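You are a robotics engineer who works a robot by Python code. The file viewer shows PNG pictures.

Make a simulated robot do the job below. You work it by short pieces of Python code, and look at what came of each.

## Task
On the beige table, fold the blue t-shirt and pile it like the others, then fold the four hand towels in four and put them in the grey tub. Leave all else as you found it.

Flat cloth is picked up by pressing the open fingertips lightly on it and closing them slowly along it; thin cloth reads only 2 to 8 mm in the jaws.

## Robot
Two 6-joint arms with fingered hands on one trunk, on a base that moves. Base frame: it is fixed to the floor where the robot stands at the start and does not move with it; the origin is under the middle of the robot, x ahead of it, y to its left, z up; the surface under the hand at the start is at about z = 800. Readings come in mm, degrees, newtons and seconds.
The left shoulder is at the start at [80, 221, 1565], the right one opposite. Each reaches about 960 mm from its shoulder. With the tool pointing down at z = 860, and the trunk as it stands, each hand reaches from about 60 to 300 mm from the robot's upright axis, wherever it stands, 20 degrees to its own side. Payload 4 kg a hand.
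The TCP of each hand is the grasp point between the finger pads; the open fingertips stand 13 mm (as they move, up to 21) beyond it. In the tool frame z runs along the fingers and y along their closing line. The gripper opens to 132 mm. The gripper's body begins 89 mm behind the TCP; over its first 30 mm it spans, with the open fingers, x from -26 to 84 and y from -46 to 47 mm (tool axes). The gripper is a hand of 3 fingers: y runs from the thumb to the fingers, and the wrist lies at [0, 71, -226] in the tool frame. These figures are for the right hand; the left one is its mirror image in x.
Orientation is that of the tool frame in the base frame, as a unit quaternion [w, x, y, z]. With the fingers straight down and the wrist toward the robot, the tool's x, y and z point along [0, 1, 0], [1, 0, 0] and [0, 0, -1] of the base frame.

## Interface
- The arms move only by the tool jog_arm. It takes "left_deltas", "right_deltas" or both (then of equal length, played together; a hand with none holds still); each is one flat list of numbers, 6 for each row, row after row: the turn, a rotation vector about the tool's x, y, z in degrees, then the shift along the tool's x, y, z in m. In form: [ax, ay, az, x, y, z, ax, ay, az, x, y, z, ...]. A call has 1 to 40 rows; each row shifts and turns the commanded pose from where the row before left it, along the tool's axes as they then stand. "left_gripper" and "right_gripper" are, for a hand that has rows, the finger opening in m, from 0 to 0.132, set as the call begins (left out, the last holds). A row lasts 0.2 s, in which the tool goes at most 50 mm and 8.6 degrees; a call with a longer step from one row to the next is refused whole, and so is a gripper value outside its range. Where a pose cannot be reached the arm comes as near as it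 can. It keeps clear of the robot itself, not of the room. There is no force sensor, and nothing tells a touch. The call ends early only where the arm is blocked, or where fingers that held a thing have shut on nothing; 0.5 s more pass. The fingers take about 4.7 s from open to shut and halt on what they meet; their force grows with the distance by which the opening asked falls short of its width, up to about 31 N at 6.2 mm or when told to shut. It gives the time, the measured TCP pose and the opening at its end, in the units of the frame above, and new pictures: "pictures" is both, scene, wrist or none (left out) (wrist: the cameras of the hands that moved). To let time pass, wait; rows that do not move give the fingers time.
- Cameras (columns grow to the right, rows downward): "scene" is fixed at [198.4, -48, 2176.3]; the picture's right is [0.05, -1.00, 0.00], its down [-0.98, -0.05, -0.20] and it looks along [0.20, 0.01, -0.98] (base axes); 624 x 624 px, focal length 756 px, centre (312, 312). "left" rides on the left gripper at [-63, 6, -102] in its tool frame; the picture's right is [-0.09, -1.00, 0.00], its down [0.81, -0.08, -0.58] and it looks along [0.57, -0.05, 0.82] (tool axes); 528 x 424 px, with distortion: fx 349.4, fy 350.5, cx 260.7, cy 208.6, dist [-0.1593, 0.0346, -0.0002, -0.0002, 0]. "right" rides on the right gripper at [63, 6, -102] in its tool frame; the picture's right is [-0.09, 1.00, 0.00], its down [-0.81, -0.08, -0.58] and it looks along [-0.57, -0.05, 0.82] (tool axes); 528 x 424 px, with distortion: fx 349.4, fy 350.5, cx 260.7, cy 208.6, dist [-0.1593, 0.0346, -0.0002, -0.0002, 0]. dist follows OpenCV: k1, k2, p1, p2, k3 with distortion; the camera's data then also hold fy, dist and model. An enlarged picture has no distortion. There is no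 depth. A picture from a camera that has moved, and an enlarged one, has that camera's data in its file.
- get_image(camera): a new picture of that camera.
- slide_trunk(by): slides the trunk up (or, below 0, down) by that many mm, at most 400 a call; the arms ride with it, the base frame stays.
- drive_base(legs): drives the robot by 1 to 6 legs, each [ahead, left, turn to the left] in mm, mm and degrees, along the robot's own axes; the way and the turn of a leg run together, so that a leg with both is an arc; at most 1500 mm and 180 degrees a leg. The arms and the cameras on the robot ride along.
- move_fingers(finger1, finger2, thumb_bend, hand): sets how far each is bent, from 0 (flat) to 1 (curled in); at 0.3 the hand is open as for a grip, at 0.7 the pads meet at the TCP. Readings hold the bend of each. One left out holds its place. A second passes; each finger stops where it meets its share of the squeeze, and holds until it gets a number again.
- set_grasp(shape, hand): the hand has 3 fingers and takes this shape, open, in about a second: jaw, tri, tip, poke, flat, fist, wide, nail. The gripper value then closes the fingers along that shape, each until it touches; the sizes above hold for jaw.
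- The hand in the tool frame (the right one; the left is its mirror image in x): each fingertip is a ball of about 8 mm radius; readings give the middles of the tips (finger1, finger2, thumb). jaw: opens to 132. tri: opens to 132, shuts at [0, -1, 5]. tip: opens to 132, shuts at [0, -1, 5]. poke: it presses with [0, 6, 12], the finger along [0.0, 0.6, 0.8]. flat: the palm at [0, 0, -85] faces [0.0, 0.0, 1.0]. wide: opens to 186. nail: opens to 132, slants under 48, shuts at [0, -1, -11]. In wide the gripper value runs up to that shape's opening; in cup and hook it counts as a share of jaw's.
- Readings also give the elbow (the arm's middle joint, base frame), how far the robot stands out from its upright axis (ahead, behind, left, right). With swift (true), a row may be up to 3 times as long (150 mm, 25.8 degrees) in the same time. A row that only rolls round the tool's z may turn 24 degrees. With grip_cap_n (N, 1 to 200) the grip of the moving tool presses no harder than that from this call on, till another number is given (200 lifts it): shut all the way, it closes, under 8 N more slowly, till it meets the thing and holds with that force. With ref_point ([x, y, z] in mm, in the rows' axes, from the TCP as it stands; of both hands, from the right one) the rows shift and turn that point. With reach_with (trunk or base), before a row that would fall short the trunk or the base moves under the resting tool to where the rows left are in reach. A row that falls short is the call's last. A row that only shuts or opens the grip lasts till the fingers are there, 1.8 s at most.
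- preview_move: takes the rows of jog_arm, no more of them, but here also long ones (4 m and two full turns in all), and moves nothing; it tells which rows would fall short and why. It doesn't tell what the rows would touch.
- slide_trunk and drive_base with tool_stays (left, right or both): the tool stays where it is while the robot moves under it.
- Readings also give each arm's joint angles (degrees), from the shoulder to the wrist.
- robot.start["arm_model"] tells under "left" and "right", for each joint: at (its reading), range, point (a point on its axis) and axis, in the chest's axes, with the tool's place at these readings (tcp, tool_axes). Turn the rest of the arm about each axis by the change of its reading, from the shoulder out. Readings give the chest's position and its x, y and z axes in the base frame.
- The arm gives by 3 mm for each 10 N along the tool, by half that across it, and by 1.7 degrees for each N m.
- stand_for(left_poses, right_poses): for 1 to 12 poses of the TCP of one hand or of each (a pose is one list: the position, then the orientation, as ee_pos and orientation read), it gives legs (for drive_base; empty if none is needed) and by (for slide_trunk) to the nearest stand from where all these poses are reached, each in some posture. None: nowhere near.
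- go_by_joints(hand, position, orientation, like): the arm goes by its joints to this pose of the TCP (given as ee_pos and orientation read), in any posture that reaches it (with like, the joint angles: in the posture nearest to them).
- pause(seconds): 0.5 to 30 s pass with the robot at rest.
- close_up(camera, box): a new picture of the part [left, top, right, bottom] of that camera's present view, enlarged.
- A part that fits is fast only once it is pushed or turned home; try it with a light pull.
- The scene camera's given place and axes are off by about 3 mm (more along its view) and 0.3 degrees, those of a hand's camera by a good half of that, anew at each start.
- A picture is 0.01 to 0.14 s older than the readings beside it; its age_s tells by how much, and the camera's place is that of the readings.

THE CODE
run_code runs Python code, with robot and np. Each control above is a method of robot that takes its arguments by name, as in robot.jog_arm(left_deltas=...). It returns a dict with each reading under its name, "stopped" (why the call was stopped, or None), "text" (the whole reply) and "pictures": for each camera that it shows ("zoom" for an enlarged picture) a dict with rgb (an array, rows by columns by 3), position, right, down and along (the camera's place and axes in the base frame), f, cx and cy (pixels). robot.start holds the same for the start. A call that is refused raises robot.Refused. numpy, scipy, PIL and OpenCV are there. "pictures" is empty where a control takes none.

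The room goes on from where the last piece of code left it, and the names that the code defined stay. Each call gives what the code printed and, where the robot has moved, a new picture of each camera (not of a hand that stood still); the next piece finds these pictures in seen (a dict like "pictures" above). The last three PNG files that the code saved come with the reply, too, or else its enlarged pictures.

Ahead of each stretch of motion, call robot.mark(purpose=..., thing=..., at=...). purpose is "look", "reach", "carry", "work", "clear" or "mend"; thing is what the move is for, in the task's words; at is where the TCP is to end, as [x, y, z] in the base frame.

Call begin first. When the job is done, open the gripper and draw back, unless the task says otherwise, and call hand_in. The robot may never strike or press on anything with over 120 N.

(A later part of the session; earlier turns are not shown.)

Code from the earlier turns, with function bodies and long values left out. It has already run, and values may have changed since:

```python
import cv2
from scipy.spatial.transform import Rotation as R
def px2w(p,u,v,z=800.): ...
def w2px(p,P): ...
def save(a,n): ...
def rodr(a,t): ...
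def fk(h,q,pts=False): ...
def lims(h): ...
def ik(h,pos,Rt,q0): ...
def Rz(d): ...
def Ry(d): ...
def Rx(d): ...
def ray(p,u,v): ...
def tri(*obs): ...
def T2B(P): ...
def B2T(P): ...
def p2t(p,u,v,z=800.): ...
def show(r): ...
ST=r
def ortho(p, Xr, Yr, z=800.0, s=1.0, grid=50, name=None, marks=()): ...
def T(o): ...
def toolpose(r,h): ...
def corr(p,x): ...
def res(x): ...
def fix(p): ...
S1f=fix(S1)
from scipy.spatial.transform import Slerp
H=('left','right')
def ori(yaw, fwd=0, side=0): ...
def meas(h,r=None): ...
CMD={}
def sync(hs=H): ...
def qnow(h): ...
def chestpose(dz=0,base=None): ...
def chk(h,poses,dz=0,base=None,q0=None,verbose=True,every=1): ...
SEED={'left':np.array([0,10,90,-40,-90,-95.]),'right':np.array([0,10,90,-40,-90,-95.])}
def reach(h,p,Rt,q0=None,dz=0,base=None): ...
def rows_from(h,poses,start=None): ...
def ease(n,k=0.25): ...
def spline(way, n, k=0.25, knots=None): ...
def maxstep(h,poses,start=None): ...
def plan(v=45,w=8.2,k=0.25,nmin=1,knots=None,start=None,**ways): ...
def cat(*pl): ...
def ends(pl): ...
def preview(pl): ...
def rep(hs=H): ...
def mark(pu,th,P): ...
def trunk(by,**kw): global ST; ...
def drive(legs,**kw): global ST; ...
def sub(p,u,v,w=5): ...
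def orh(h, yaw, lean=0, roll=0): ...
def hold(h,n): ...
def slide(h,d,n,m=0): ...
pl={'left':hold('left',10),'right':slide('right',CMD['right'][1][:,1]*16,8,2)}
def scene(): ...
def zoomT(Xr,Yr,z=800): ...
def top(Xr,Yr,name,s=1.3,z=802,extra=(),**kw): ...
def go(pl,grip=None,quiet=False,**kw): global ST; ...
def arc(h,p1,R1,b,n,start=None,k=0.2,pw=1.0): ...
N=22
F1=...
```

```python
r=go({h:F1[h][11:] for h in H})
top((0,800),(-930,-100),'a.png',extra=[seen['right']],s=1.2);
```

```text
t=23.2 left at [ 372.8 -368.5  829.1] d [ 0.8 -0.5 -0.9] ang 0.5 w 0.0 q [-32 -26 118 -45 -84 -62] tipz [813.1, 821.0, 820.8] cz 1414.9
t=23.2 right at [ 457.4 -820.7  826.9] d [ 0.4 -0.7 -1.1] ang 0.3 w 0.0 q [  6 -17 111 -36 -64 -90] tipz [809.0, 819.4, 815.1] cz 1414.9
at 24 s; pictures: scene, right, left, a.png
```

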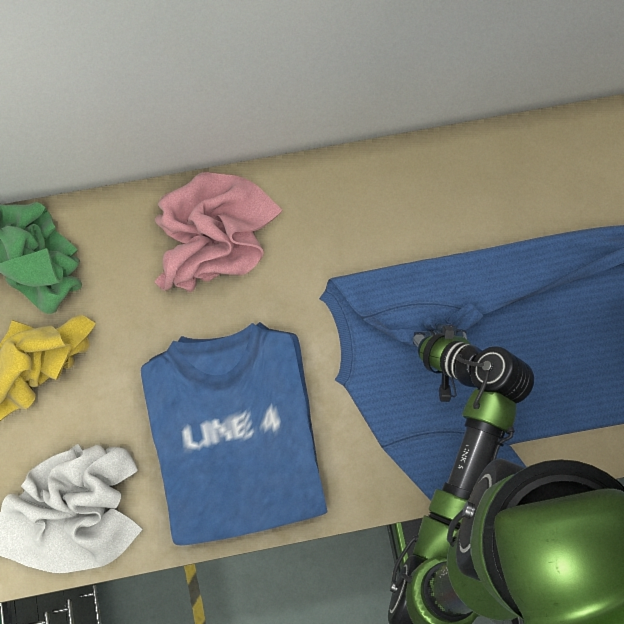

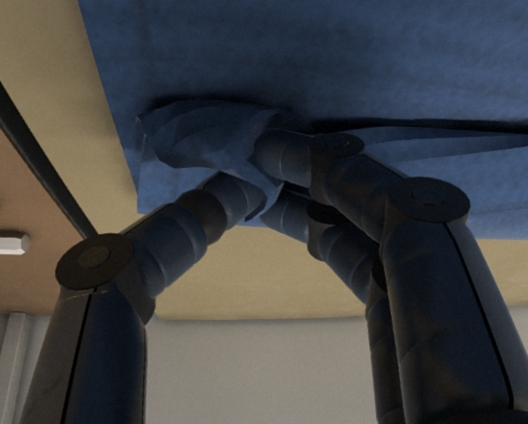

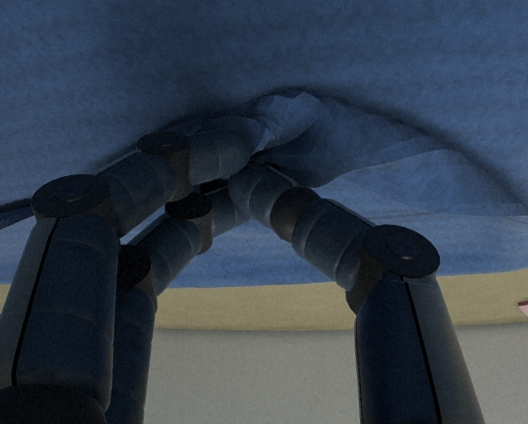

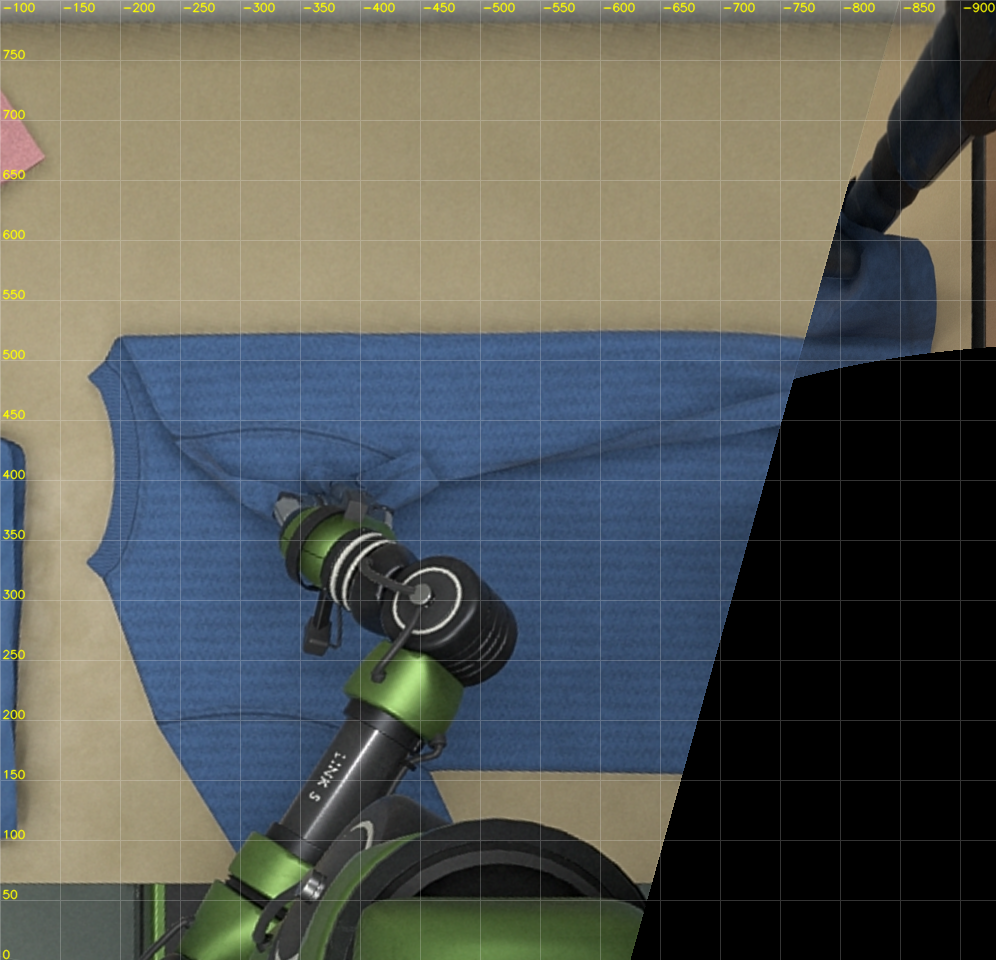

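```python
def bright(a,g=0.6): return (255*(np.asarray(a)/255.)**g).astype(np.uint8)
a=robot.close_up(camera='right',box=[90,40,420,305])['pictures']['zoom']; b=robot.close_up(camera='left',box=[130,20,528,340])['pictures']['zoom']
save(cv2.resize(bright(a['rgb']),None,fx=1.7,fy=1.7,interpolation=cv2.INTER_CUBIC),'a.png'); save(cv2.resize(bright(b['rgb']),None,fx=1.7,fy=1.7,interpolation=cv2.INTER_CUBIC),'b.png')
ortho([seen['right']],(380,620),(-930,-680),z=803,s=3,name='c.png');
```

```text
at 27 s; pictures: a.png, b.png, c.png
```

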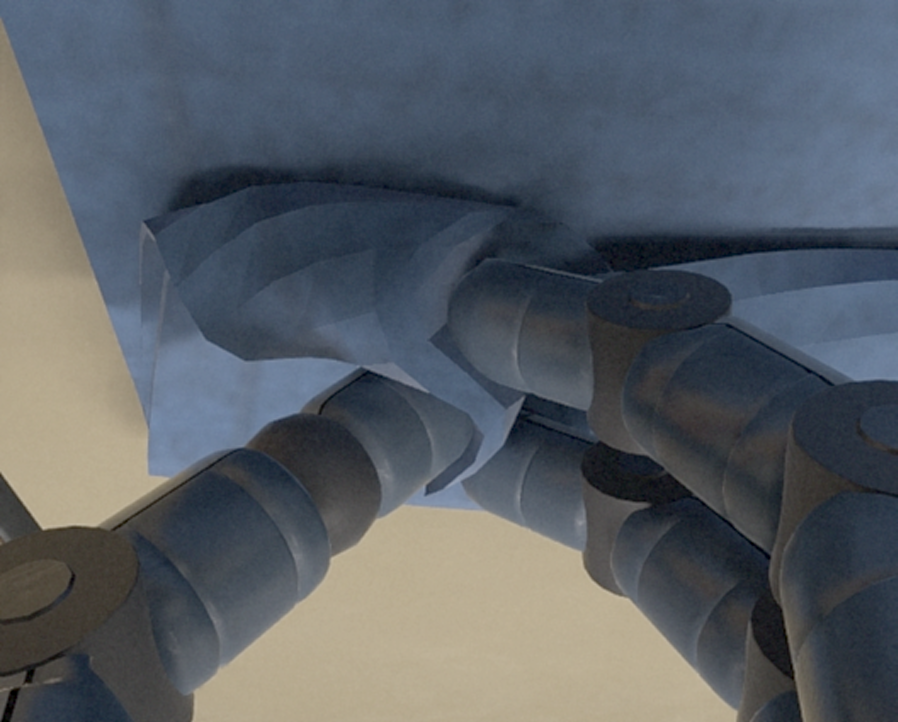

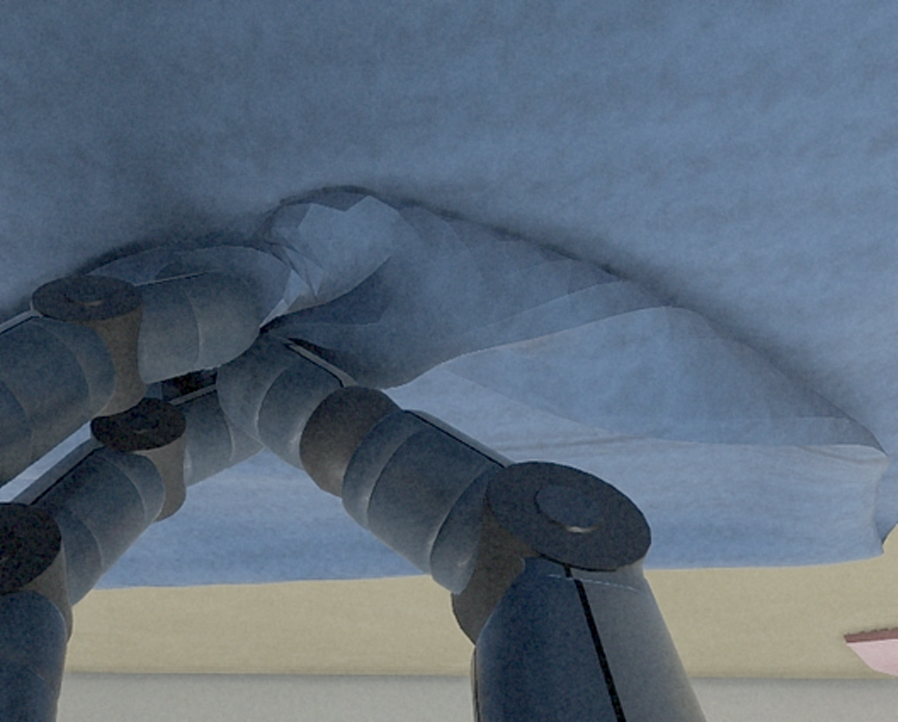

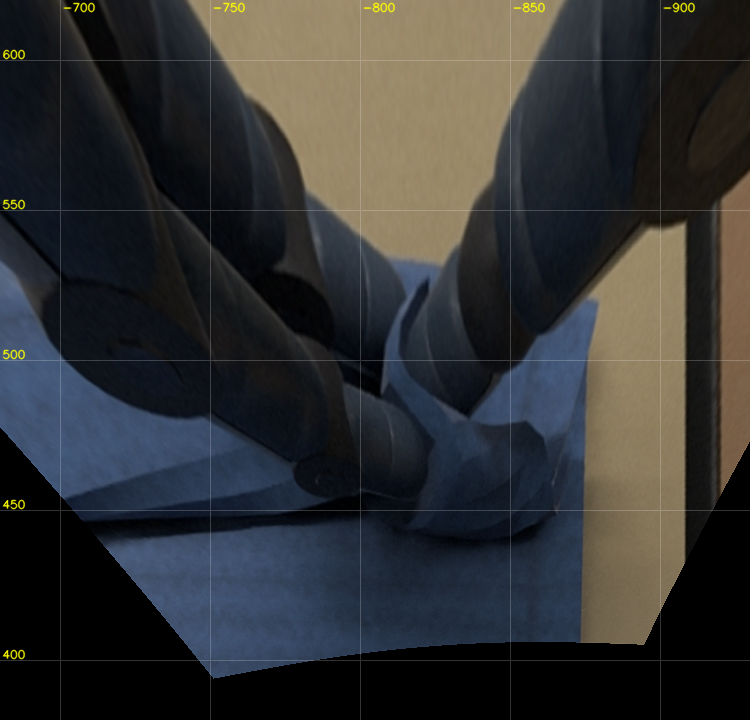

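```python
oL=lambda l: orh('left',-105,l); oR=lambda l: orh('right',100,l)
A=plan(v=32,knots=[0,1,2,3,4],left=[((385,-368,885),oL(25)),((440,-368,945),oL(22)),((515,-366,966),oL(18)),((580,-366,950),oL(15))],right=[((463,-820,850),oR(25)),((490,-820,876),oR(22)),((530,-820,883),oR(18)),((575,-820,866),oR(15))])
B=plan(v=26,knots=[0,1,2,3,4],start=ends(A),left=[((520,-366,953),oL(20)),((460,-367,918),oL(26)),((425,-368,865),oL(30)),((417,-368,832),oL(30))],right=[((545,-820,871),oR(20)),((518,-820,859),oR(26)),((502,-820,841),oR(30)),((498,-820,830),oR(30))])
pl=cat(A,B); preview(pl)
mark('mend','blue t-shirt',(417,-368,832))
r=go(pl)
top((0,800),(-930,-100),'a.png',extra=[r['pictures'].get('right') or robot.get_image(camera='right')['pictures']['right']],s=1.2);
```

```text
27 rows: every row is in reach
left fingertips at the last pose, as now bent (base frame): [[483.0, -271.0, 823.0], [506.0, -266.0, 832.0], [492.0, -261.0, 831.0]]
right fingertips at the last pose, as now bent (base frame): [[667.0, -679.0, 819.0], [686.0, -671.0, 831.0], [681.0, -687.0, 826.0]]
t=36.8 left at [ 417.8 -368.   831.1] d [ 0.8 -0.  -0.9] ang 0.1 w 0.0 q [-28 -22 114 -47 -78 -62] tipz [814.2, 824.2, 822.8] cz 1414.9
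t=36.8 right at [ 498.3 -820.9  828.9] d [ 0.3 -0.9 -1.1] ang 0.5 w 0.0 q [  6 -13 107 -36 -59 -86] tipz [810.3, 822.5, 817.3] cz 1414.9
at 37 s; pictures: scene, right, left, a.png
```

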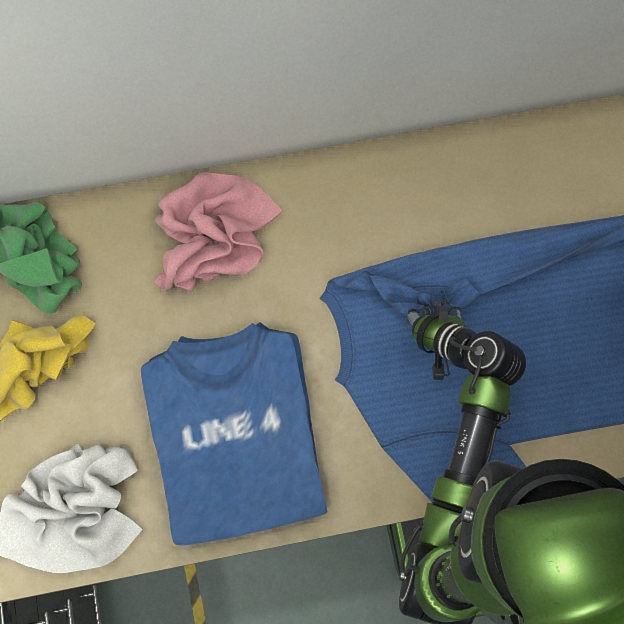

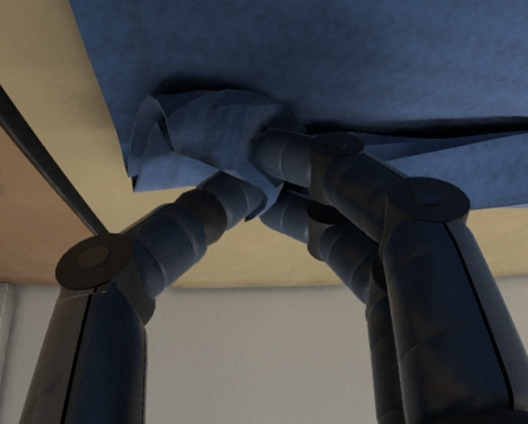

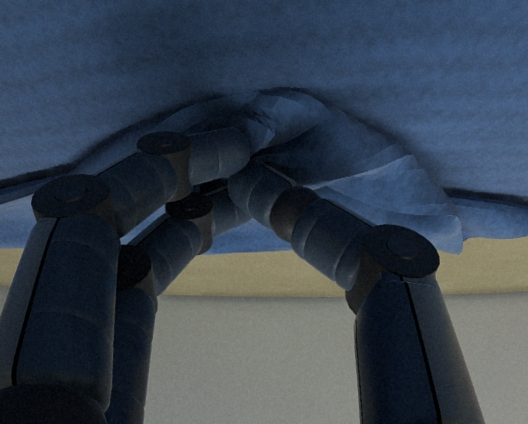

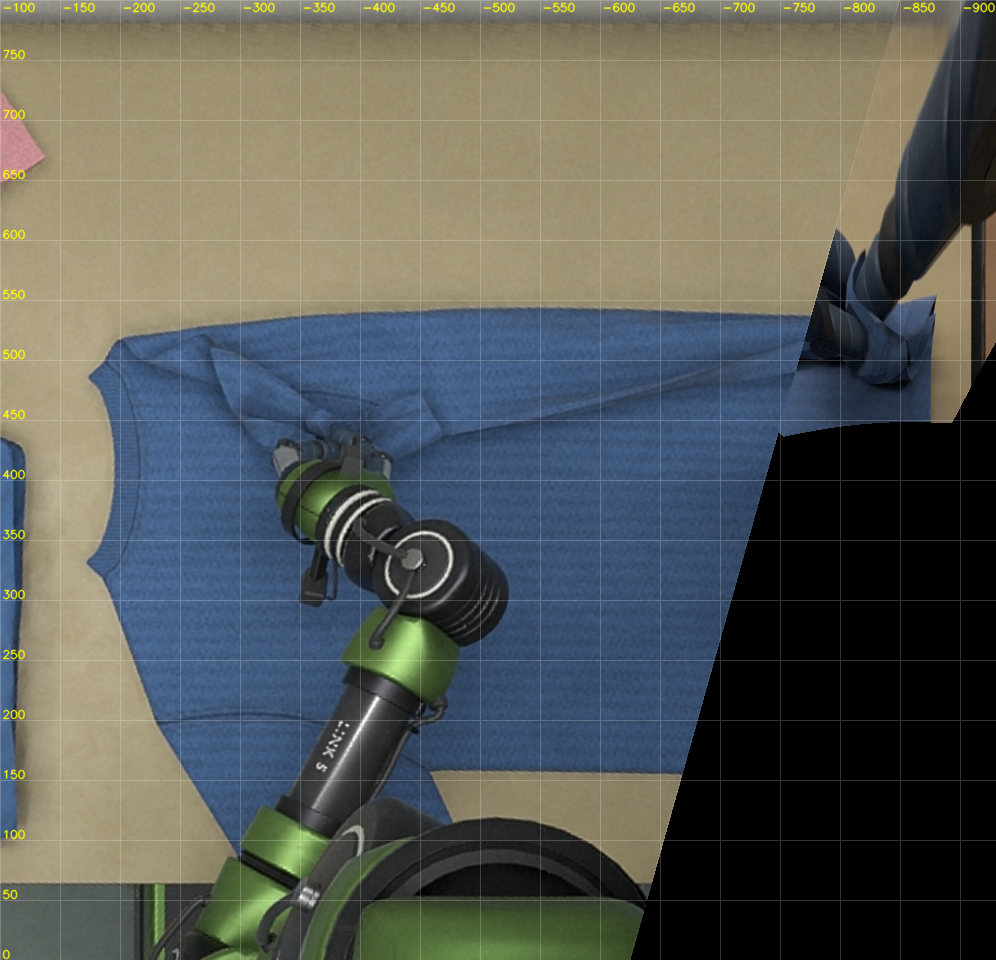

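```python
A={'left':hold('left',3),'right':hold('right',3)}
B=plan(v=30,knots=[0,1,3],left=[((385,-368,842),oL(28)),((360,-360,930),orh('left',-115,5))],right=[((468,-820,840),oR(28)),((380,-830,930),orh('right',110,5))])
pl=cat(A,B); preview(pl)
mark('clear','blue t-shirt',(360,-360,930))
r=go(pl,grip={'left':34,'right':34},pictures='wrist')
top((0,800),(-930,-100),'a.png',extra=[r['pictures']['right']],s=1.2);
```

```text
12 rows: every row is in reach
left fingertips at the last pose, as now bent (base frame): [[422.0, -274.0, 925.0], [446.0, -274.0, 924.0], [435.0, -267.0, 929.0]]
right fingertips at the last pose, as now bent (base frame): [[551.0, -721.0, 922.0], [571.0, -707.0, 925.0], [568.0, -725.0, 925.0]]
t=40.6 left at [ 361.4 -360.3  929.2] d [ 1.4 -0.3 -0.8] ang 0.4 w 34.7 q [ -27  -16  131  -42 -106 -102] tipz [914.6, 916.7, 916.8] cz 1414.9
t=40.6 right at [ 380.1 -831.   928.4] d [ 0.1 -1.  -1.6] ang 0.4 w 34.3 q [   7  -16  131  -33  -90 -123] tipz [914.4, 916.6, 916.7] cz 1414.9
at 41 s; pictures: scene, right, left, a.png
```

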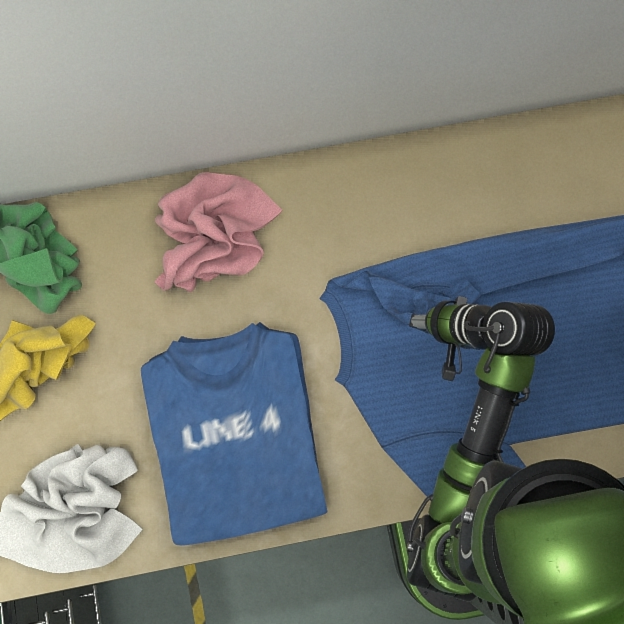

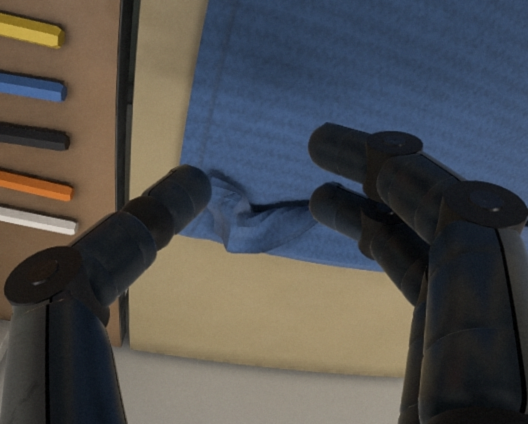

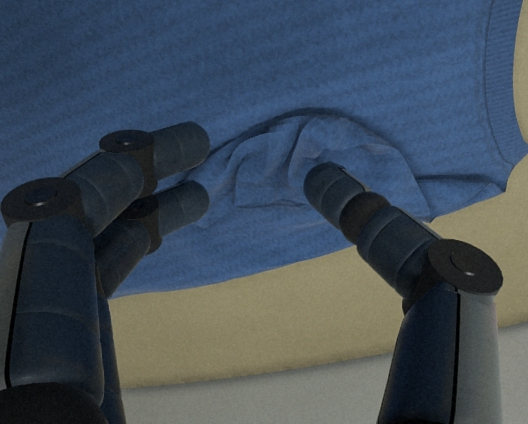

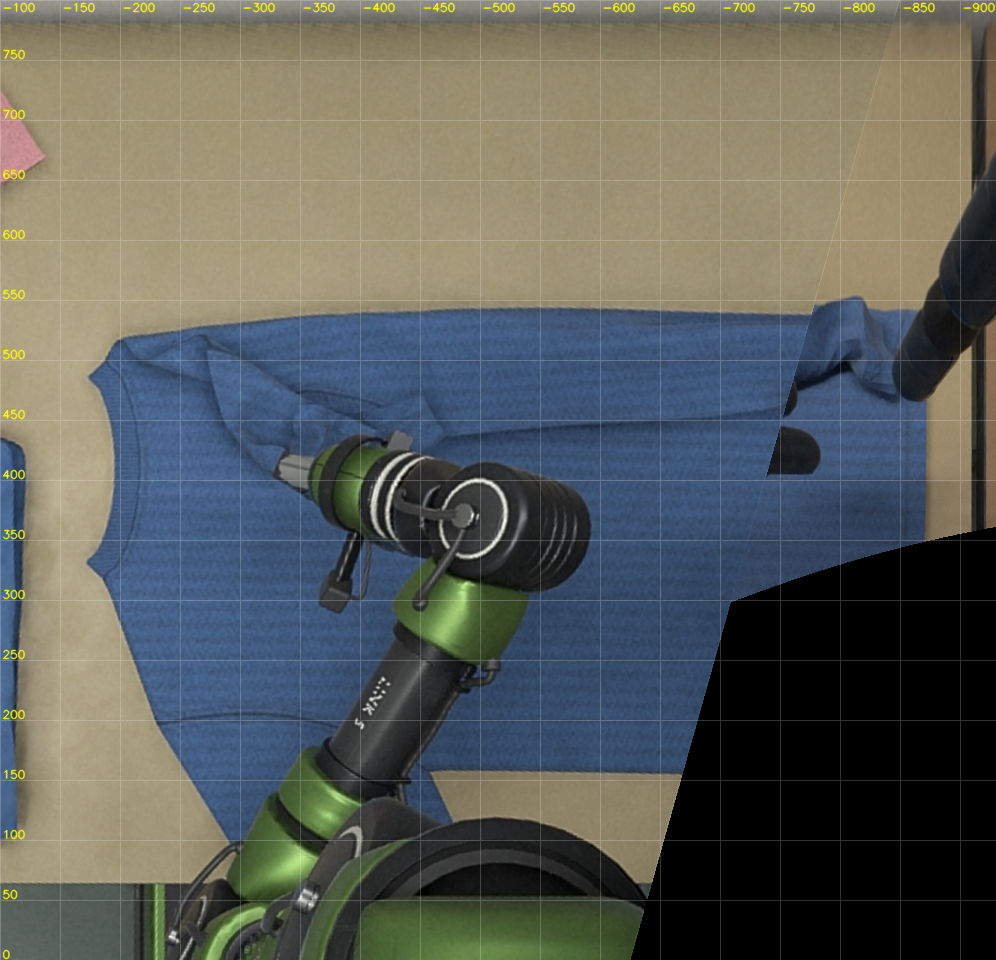

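```python
a=robot.close_up(camera='right',box=[160,130,360,290])['pictures']['zoom']; b=robot.close_up(camera='left',box=[150,70,450,310])['pictures']['zoom']
ZR3,ZL3=a,b
save(cv2.resize(bright(a['rgb']),None,fx=1.7,fy=1.7,interpolation=cv2.INTER_CUBIC),'a.png'); save(cv2.resize(bright(b['rgb']),None,fx=1.7,fy=1.7,interpolation=cv2.INTER_CUBIC),'b.png')
o=ortho([seen['left'],b],(330,580),(-520,-150),z=812,s=2.8); save(bright(o),'c.png')
```

```text
at 41 s; pictures: a.png, b.png, c.png
```

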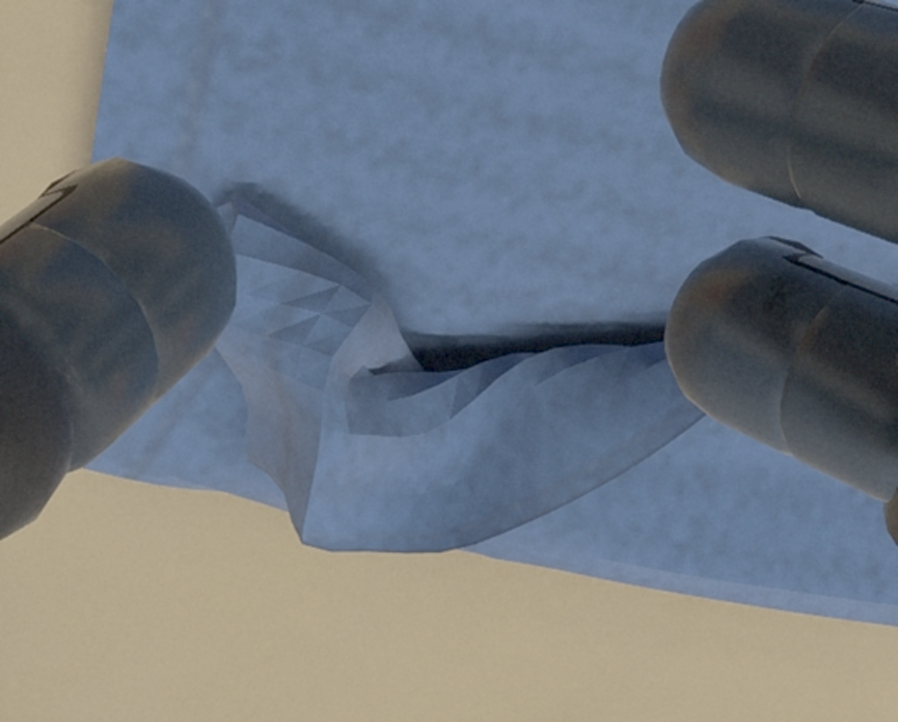

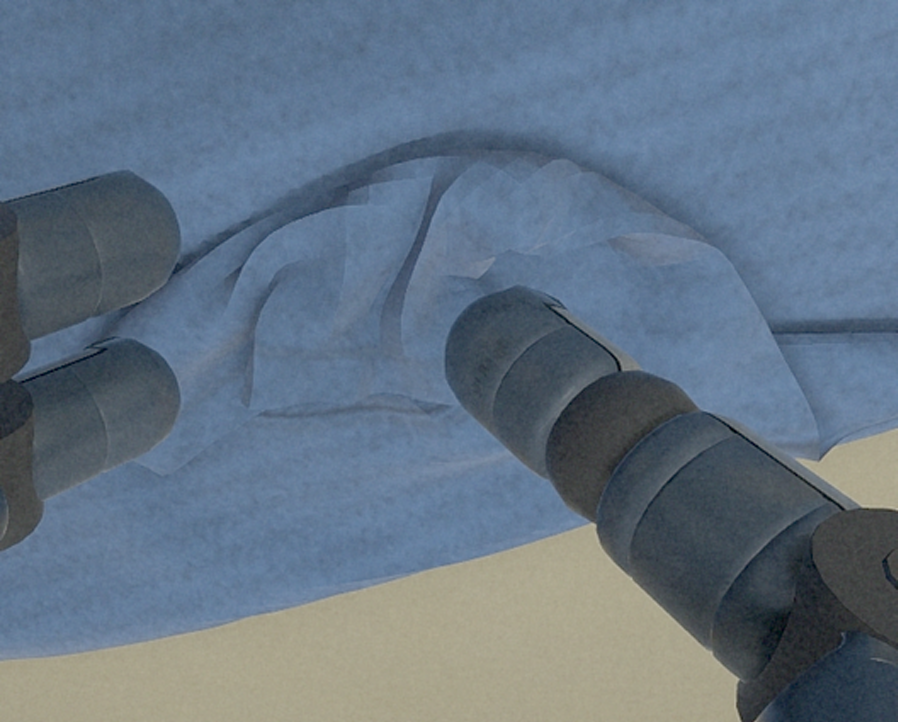

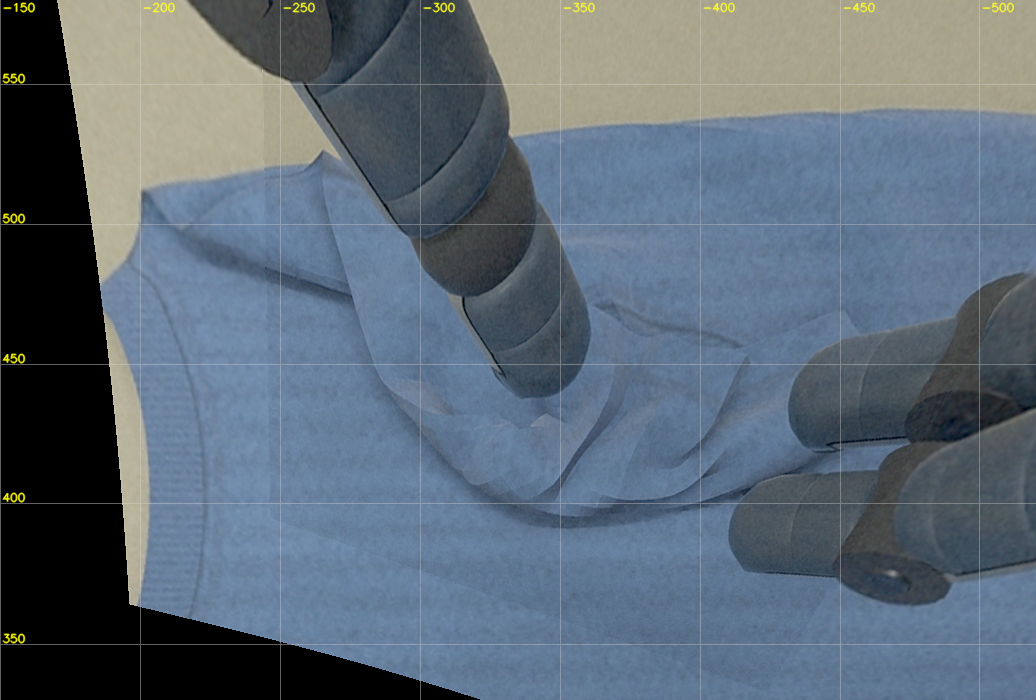

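```python
base=(-220,-570,0,1415)
chk('left',[((95,-365,815),orh('left',-155)),((268,-365,950),orh('left',-155)),((400,-365,835),ori(-155,-25))],base=base,q0=SEED['left'])
chk('right',[((180,-845,815),orh('right',150)),((268,-845,890),orh('right',150)),((340,-845,835),ori(150,-25))],base=base,q0=SEED['right'])
mark('reach','blue t-shirt',(160,-881,928))
drive([[-220,-50,0]])
top((-50,600),(-930,-100),'a.png',extra=[robot.get_image(camera='right')['pictures']['right']],s=1.2);
```

```text
l 0 [  95 -365  815] err 0 [ -15  -32  122  -28  -61 -133] wrist [  31 -395 1041] elb [-300 -308 1076]
  l 1 [ 268 -365  950] err 0 [  -7   -1  120  -20  -85 -152] wrist [ 204 -395 1176] elb [-110 -354 1040]
  l 2 [ 400 -365  835] err 0 [  -4   34   52  -17  -76 -152] wrist [ 437 -395 1067] elb [  99 -368 1126]
  r 0 [ 180 -845  815] err 0 [   4  -19  114  -19  -60 -150] wrist [ 119 -810 1041] elb [-224 -786 1048]
  r 1 [ 268 -845  890] err 0 [   3   -4  113  -18  -73 -153] wrist [ 207 -810 1116] elb [-128 -792 1039]
  r 2 [ 340 -845  835] err 0 [   2   22   71  -19  -82 -156] wrist [ 380 -810 1065] elb [  36 -798 1083]
t 43.2 stopped None
left [ 144.1 -409.4  928.8] w 34.7 q [-26.8, -15.8, 0.0, 130.9, -42.0, -106.4, -101.6]
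right [ 164.1 -879.9  928.1] w 34.3 q [7.2, -16.4, 0.0, 131.1, -32.6, -89.5, -122.6]
base [-219.  -566.4] 13.7 chest z 1414.8
at 43 s; pictures: scene, right, left, a.png
```

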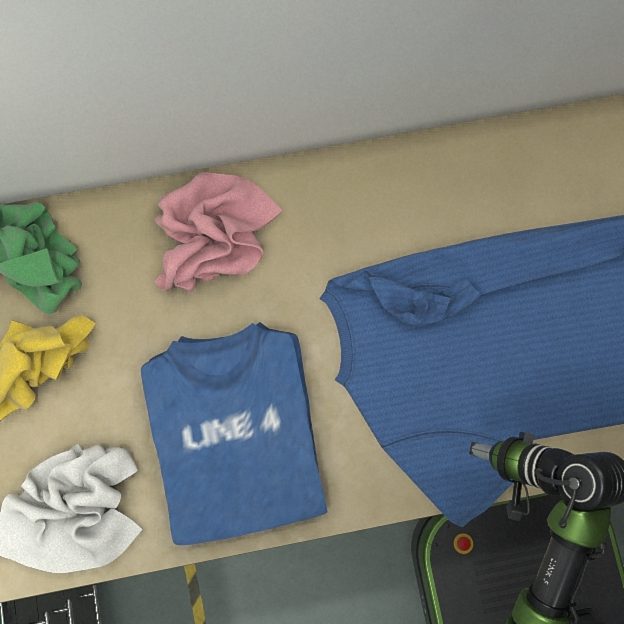

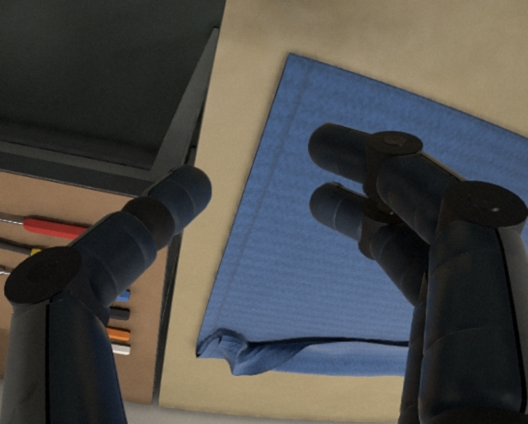

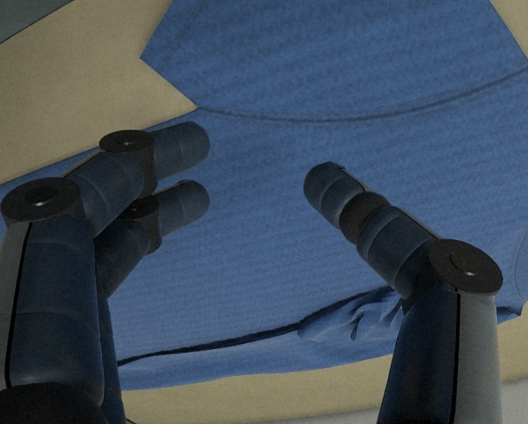

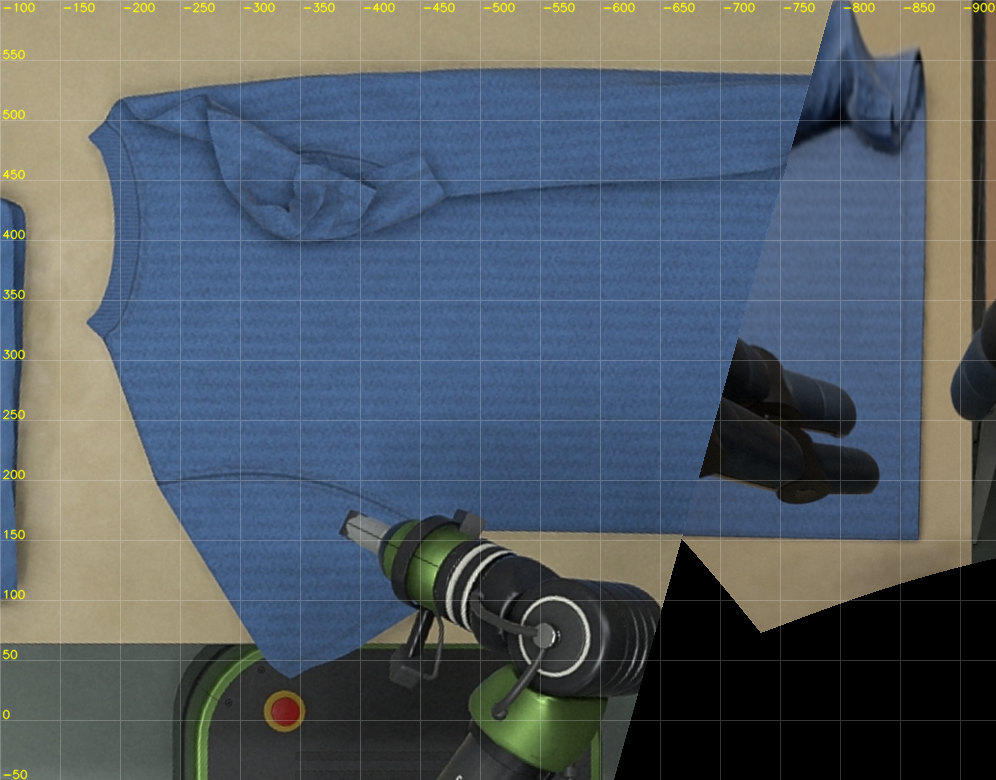

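```python
print(p2t(seen['right'],289,53,802.5))
GL=orh('left',-165); GR=orh('right',150)
A=plan(v=30,k=0.3,knots=[0,5,6],left=[((97,-360,835),GL),((97,-360,822),GL)],right=[((177,-845,835),GR),((177,-845,822),GR)])
pl=cat(A,{'left':[(np.array([97,-360,814.]),GL)],'right':[(np.array([177,-845,814.]),GR)]})
preview(pl)
mark('reach','blue t-shirt',(97,-360,814))
r=go(pl,grip={'left':30,'right':30})
```

```text
[ 150.17312576 -865.3530495   802.5       ]
10 rows: every row is in reach
left fingertips at the last pose, as now bent (base frame): [[150.0, -329.0, 809.0], [162.0, -350.0, 809.0], [201.0, -315.0, 810.0]]
right fingertips at the last pose, as now bent (base frame): [[342.0, -785.0, 809.0], [349.0, -762.0, 810.0], [394.0, -788.0, 811.0]]
t=45.6 left at [  96.  -360.3  815.9] d [-1.  -0.3  1.9] ang 0.3 w 30.4 q [ -11  -33  123  -21  -55 -147] tipz [803.1, 802.8, 803.7] cz 1415.1
t=45.6 right at [ 176.2 -844.8  816.3] d [-0.8  0.2  2.3] ang 0.3 w 29.6 q [   5  -20  115  -19  -59 -150] tipz [803.0, 804.1, 804.9] cz 1415.1
at 46 s; pictures: scene, right, left
```

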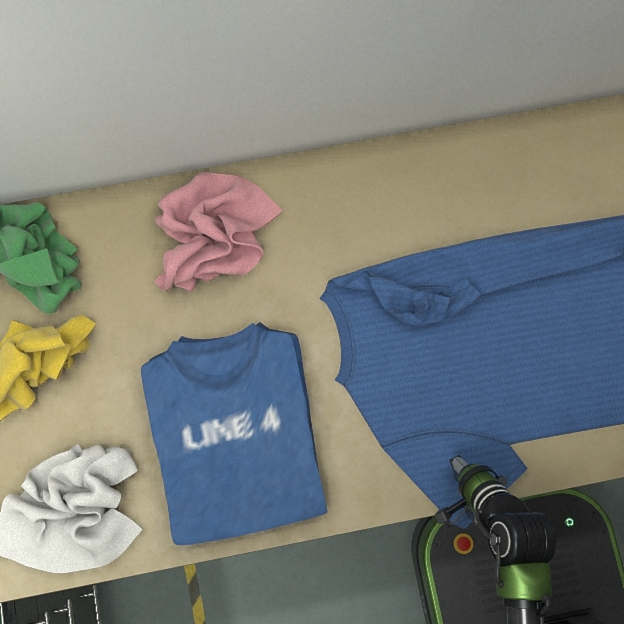

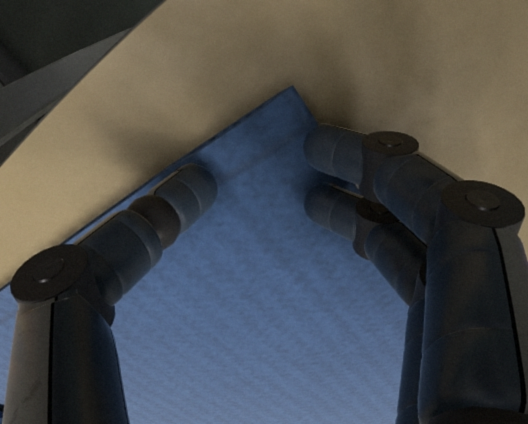

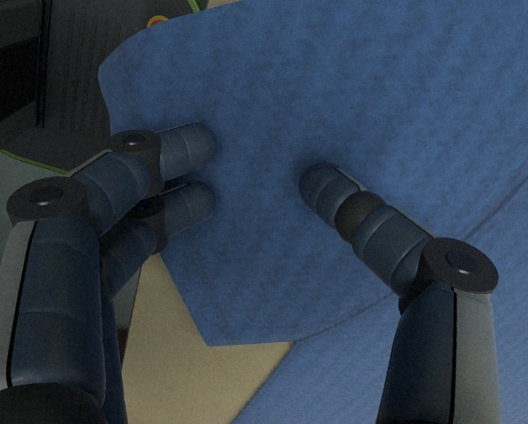

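```python
mark('work','blue t-shirt',(409,-362,846))
r=go({h:slide(h,-CMD[h][1][:,1]*13,5,2) for h in H},grip={'left':0,'right':0},pictures='wrist')
save(np.hstack([bright(r['pictures'][h]['rgb']) for h in H]),'a.png')
N=20
F2={'left':arc('left',(409,-364,846),ori(-160,-25),118,N),'right':arc('right',(332,-850,830),ori(148,-25),50,N)}
preview(F2)
r=go({h:F2[h][:10] for h in H})
```

```text
t=47.9 left at [ 108.9 -356.4  816.5] d [-0.6  0.2  2.5] ang 0.3 w 0.0 q [  -9  -31  122  -19  -55 -150] tipz [802.4, 802.0, 803.9] cz 1414.9
t=47.9 right at [ 187.5 -851.2  816.5] d [-0.8  0.3  2.5] ang 0.3 w 0.0 q [   6  -18  114  -18  -59 -152] tipz [802.5, 803.8, 805.1] cz 1414.9
20 rows: every row is in reach
left fingertips at the last pose, as now bent (base frame): [[470.0, -252.0, 846.0], [482.0, -272.0, 843.0], [485.0, -256.0, 841.0]]
right fingertips at the last pose, as now bent (base frame): [[512.0, -759.0, 831.0], [521.0, -737.0, 825.0], [524.0, -751.0, 826.0]]
t=51.1 left at [ 258.1 -360.3  948.6] d [-1.2  0.   0.6] ang 0.1 w 0.0 q [  -5    4  116  -14  -95 -163] tipz [937.1, 935.8, 935.8] cz 1414.9
t=51.1 right at [ 259.2 -851.   872.7] d [-0.9 -0.3  0.7] ang 0.3 w 0.0 q [   4    2  106  -18  -83 -157] tipz [862.6, 859.9, 860.1] cz 1414.9
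at 51 s; pictures: scene, right, left, a.png
```

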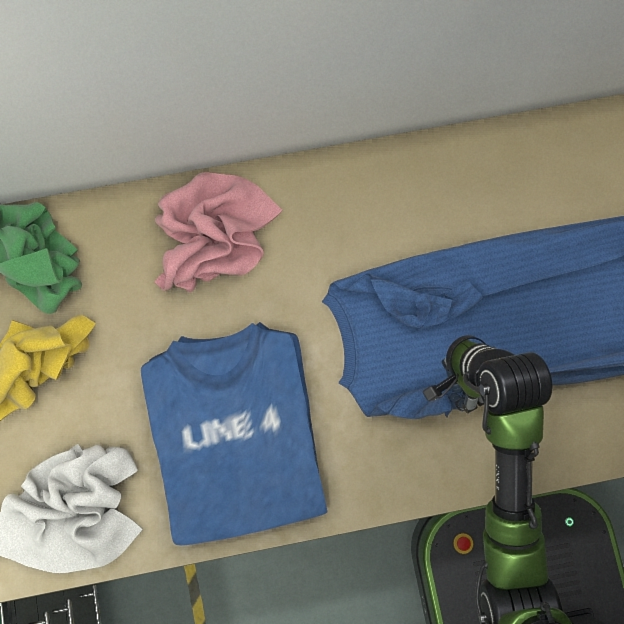

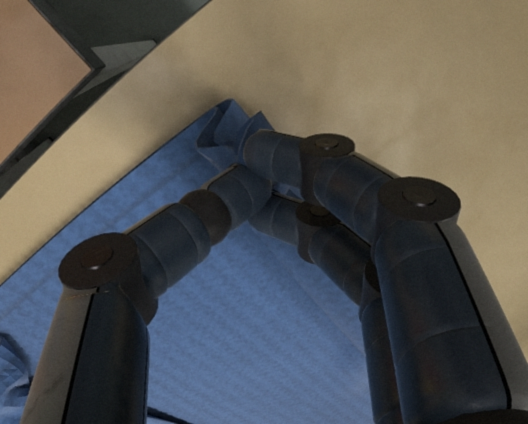

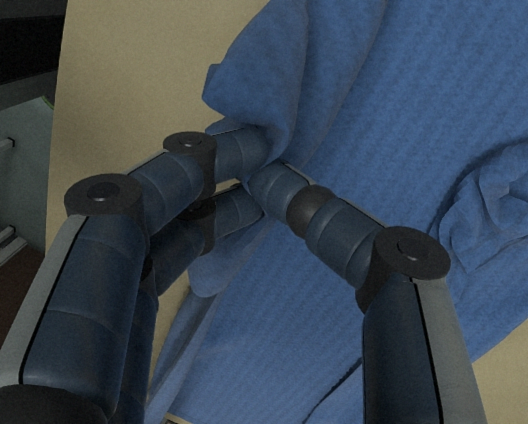

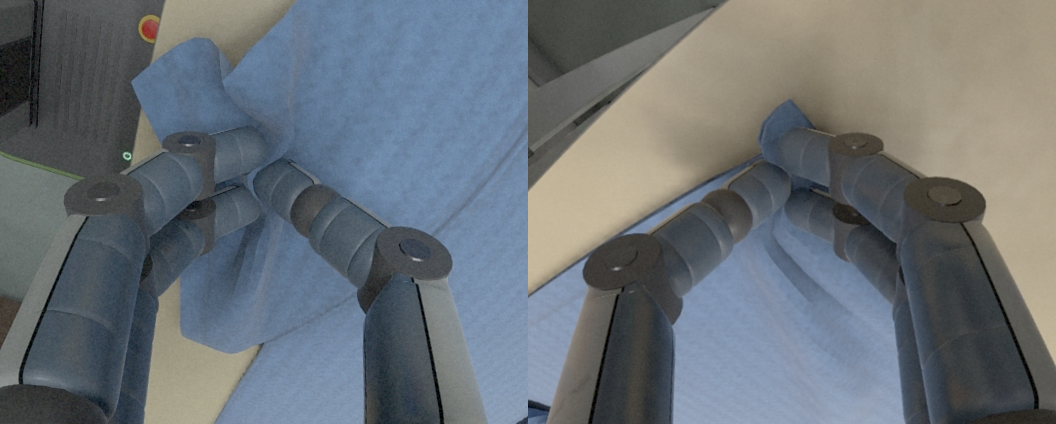

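```python
pl=plan(v=26,knots=[0,1,2,3],left=[((315,-361,932),ori(-161,-17)),((365,-363,895),ori(-160,-23)),((392,-364,858),ori(-160,-27))],right=[((285,-851,865),ori(149,-17)),((306,-850,850),ori(148,-23)),((318,-850,836),ori(148,-27))])
preview(pl)
r=go(pl,pictures='wrist')
top((100,600),(-930,-100),'a.png',extra=[r['pictures']['right']],s=1.3);
```

```text
9 rows: every row is in reach
left fingertips at the last pose, as now bent (base frame): [[454.0, -255.0, 858.0], [466.0, -276.0, 854.0], [468.0, -260.0, 853.0]]
right fingertips at the last pose, as now bent (base frame): [[500.0, -763.0, 837.0], [508.0, -741.0, 831.0], [510.0, -754.0, 832.0]]
t=54.7 left at [ 391.5 -364.2  858.6] d [-0.5 -0.2  0.6] ang 0.1 w 0.0 q [  -4   31   62  -14  -82 -158] tipz [849.3, 846.0, 845.5] cz 1414.9
t=54.7 right at [ 318.1 -849.6  836.4] d [0.1 0.4 0.4] ang 0.3 w 0.0 q [   3   19   77  -20  -86 -156] tipz [828.8, 823.4, 825.9] cz 1414.9
at 55 s; pictures: scene, right, left, a.png
```

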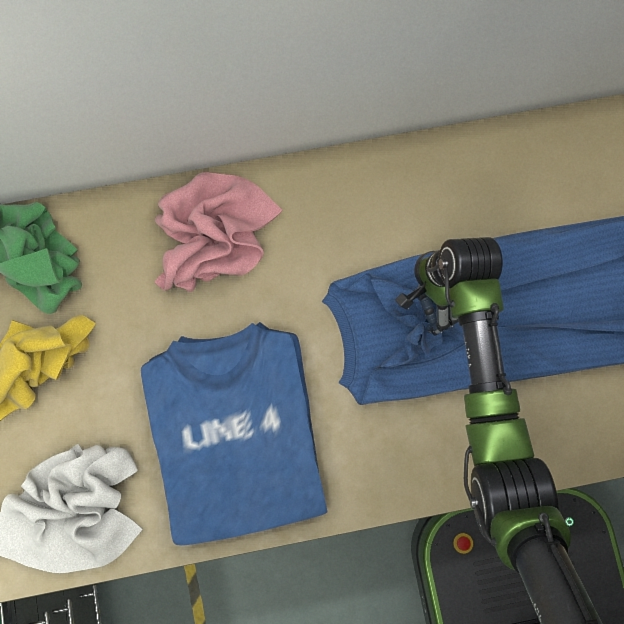

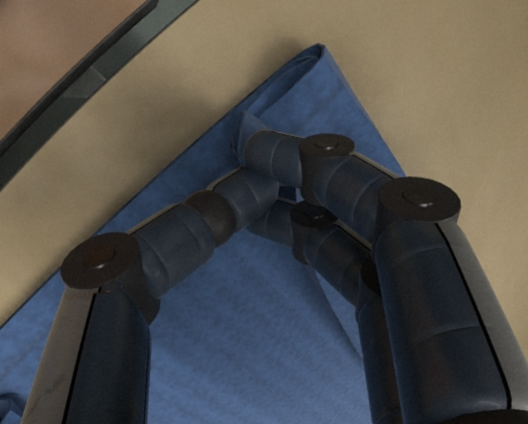

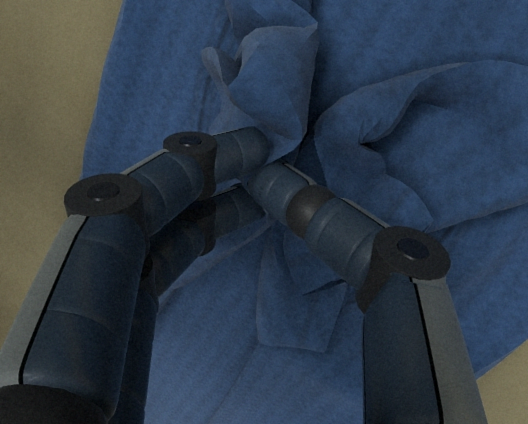

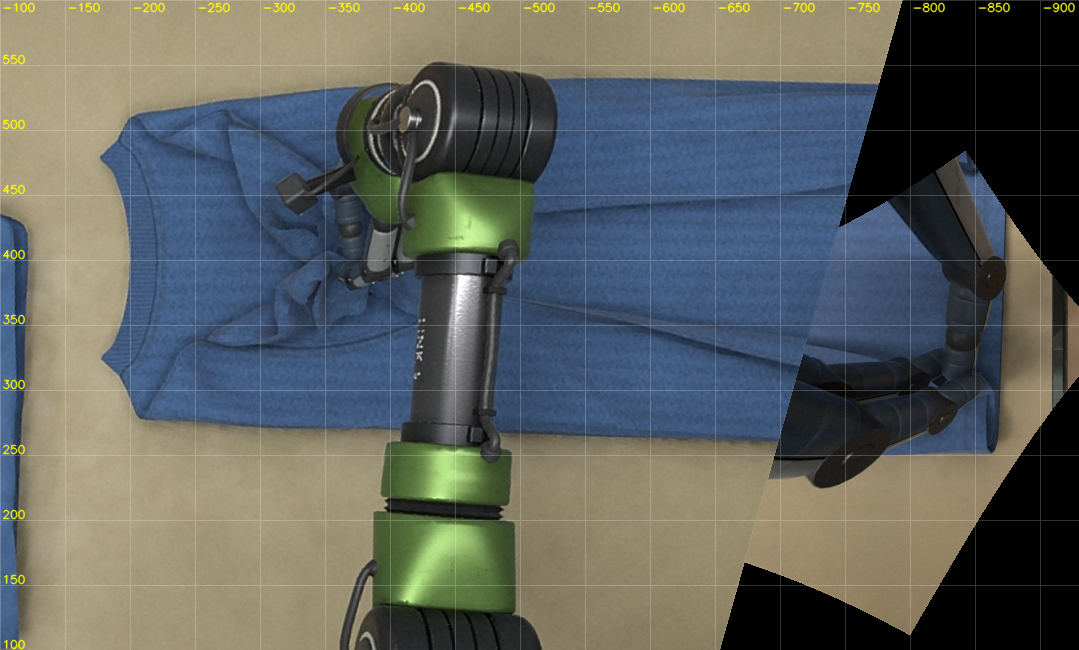

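```python
A=plan(v=10,left=[((397,-364,842),ori(-160,-27))],right=[((329,-850,825),ori(148,-27))])
r=go(A,quiet=True)
B={h:hold(h,2) for h in H}
C=plan(v=16,k=0.1,left=[((445,-366,842),ori(-160,-22))],right=[((368,-848,825),ori(148,-22))])
D=plan(v=40,start=ends(C),left=[((450,-330,950),orh('left',-130))],right=[((390,-810,930),orh('right',125))])
pl=cat(B,C,D); preview(pl)
mark('clear','blue t-shirt',(450,-330,950))
r=go(pl,grip={'left':30,'right':30},pictures='wrist')
top((100,600),(-930,-100),'a.png',extra=[r['pictures']['right']],s=1.3);
```

```text
12 rows: every row is in reach
left fingertips at the last pose, as now bent (base frame): [[501.0, -214.0, 946.0], [522.0, -225.0, 946.0], [516.0, -211.0, 948.0]]
right fingertips at the last pose, as now bent (base frame): [[558.0, -704.0, 927.0], [576.0, -688.0, 928.0], [570.0, -699.0, 929.0]]
t=61.4 left at [ 448.9 -330.3  950.8] d [-1.1 -0.3  0.8] ang 0.2 w 29.6 q [  -4   27   83  -32  -84 -130] tipz [937.6, 937.7, 939.0] cz 1414.9
t=61.4 right at [ 389.2 -809.7  930.9] d [-0.8  0.3  0.9] ang 0.3 w 28.9 q [  -4   18   94  -34  -88 -126] tipz [917.6, 916.7, 919.2] cz 1414.9
at 61 s; pictures: scene, right, left, a.png
```

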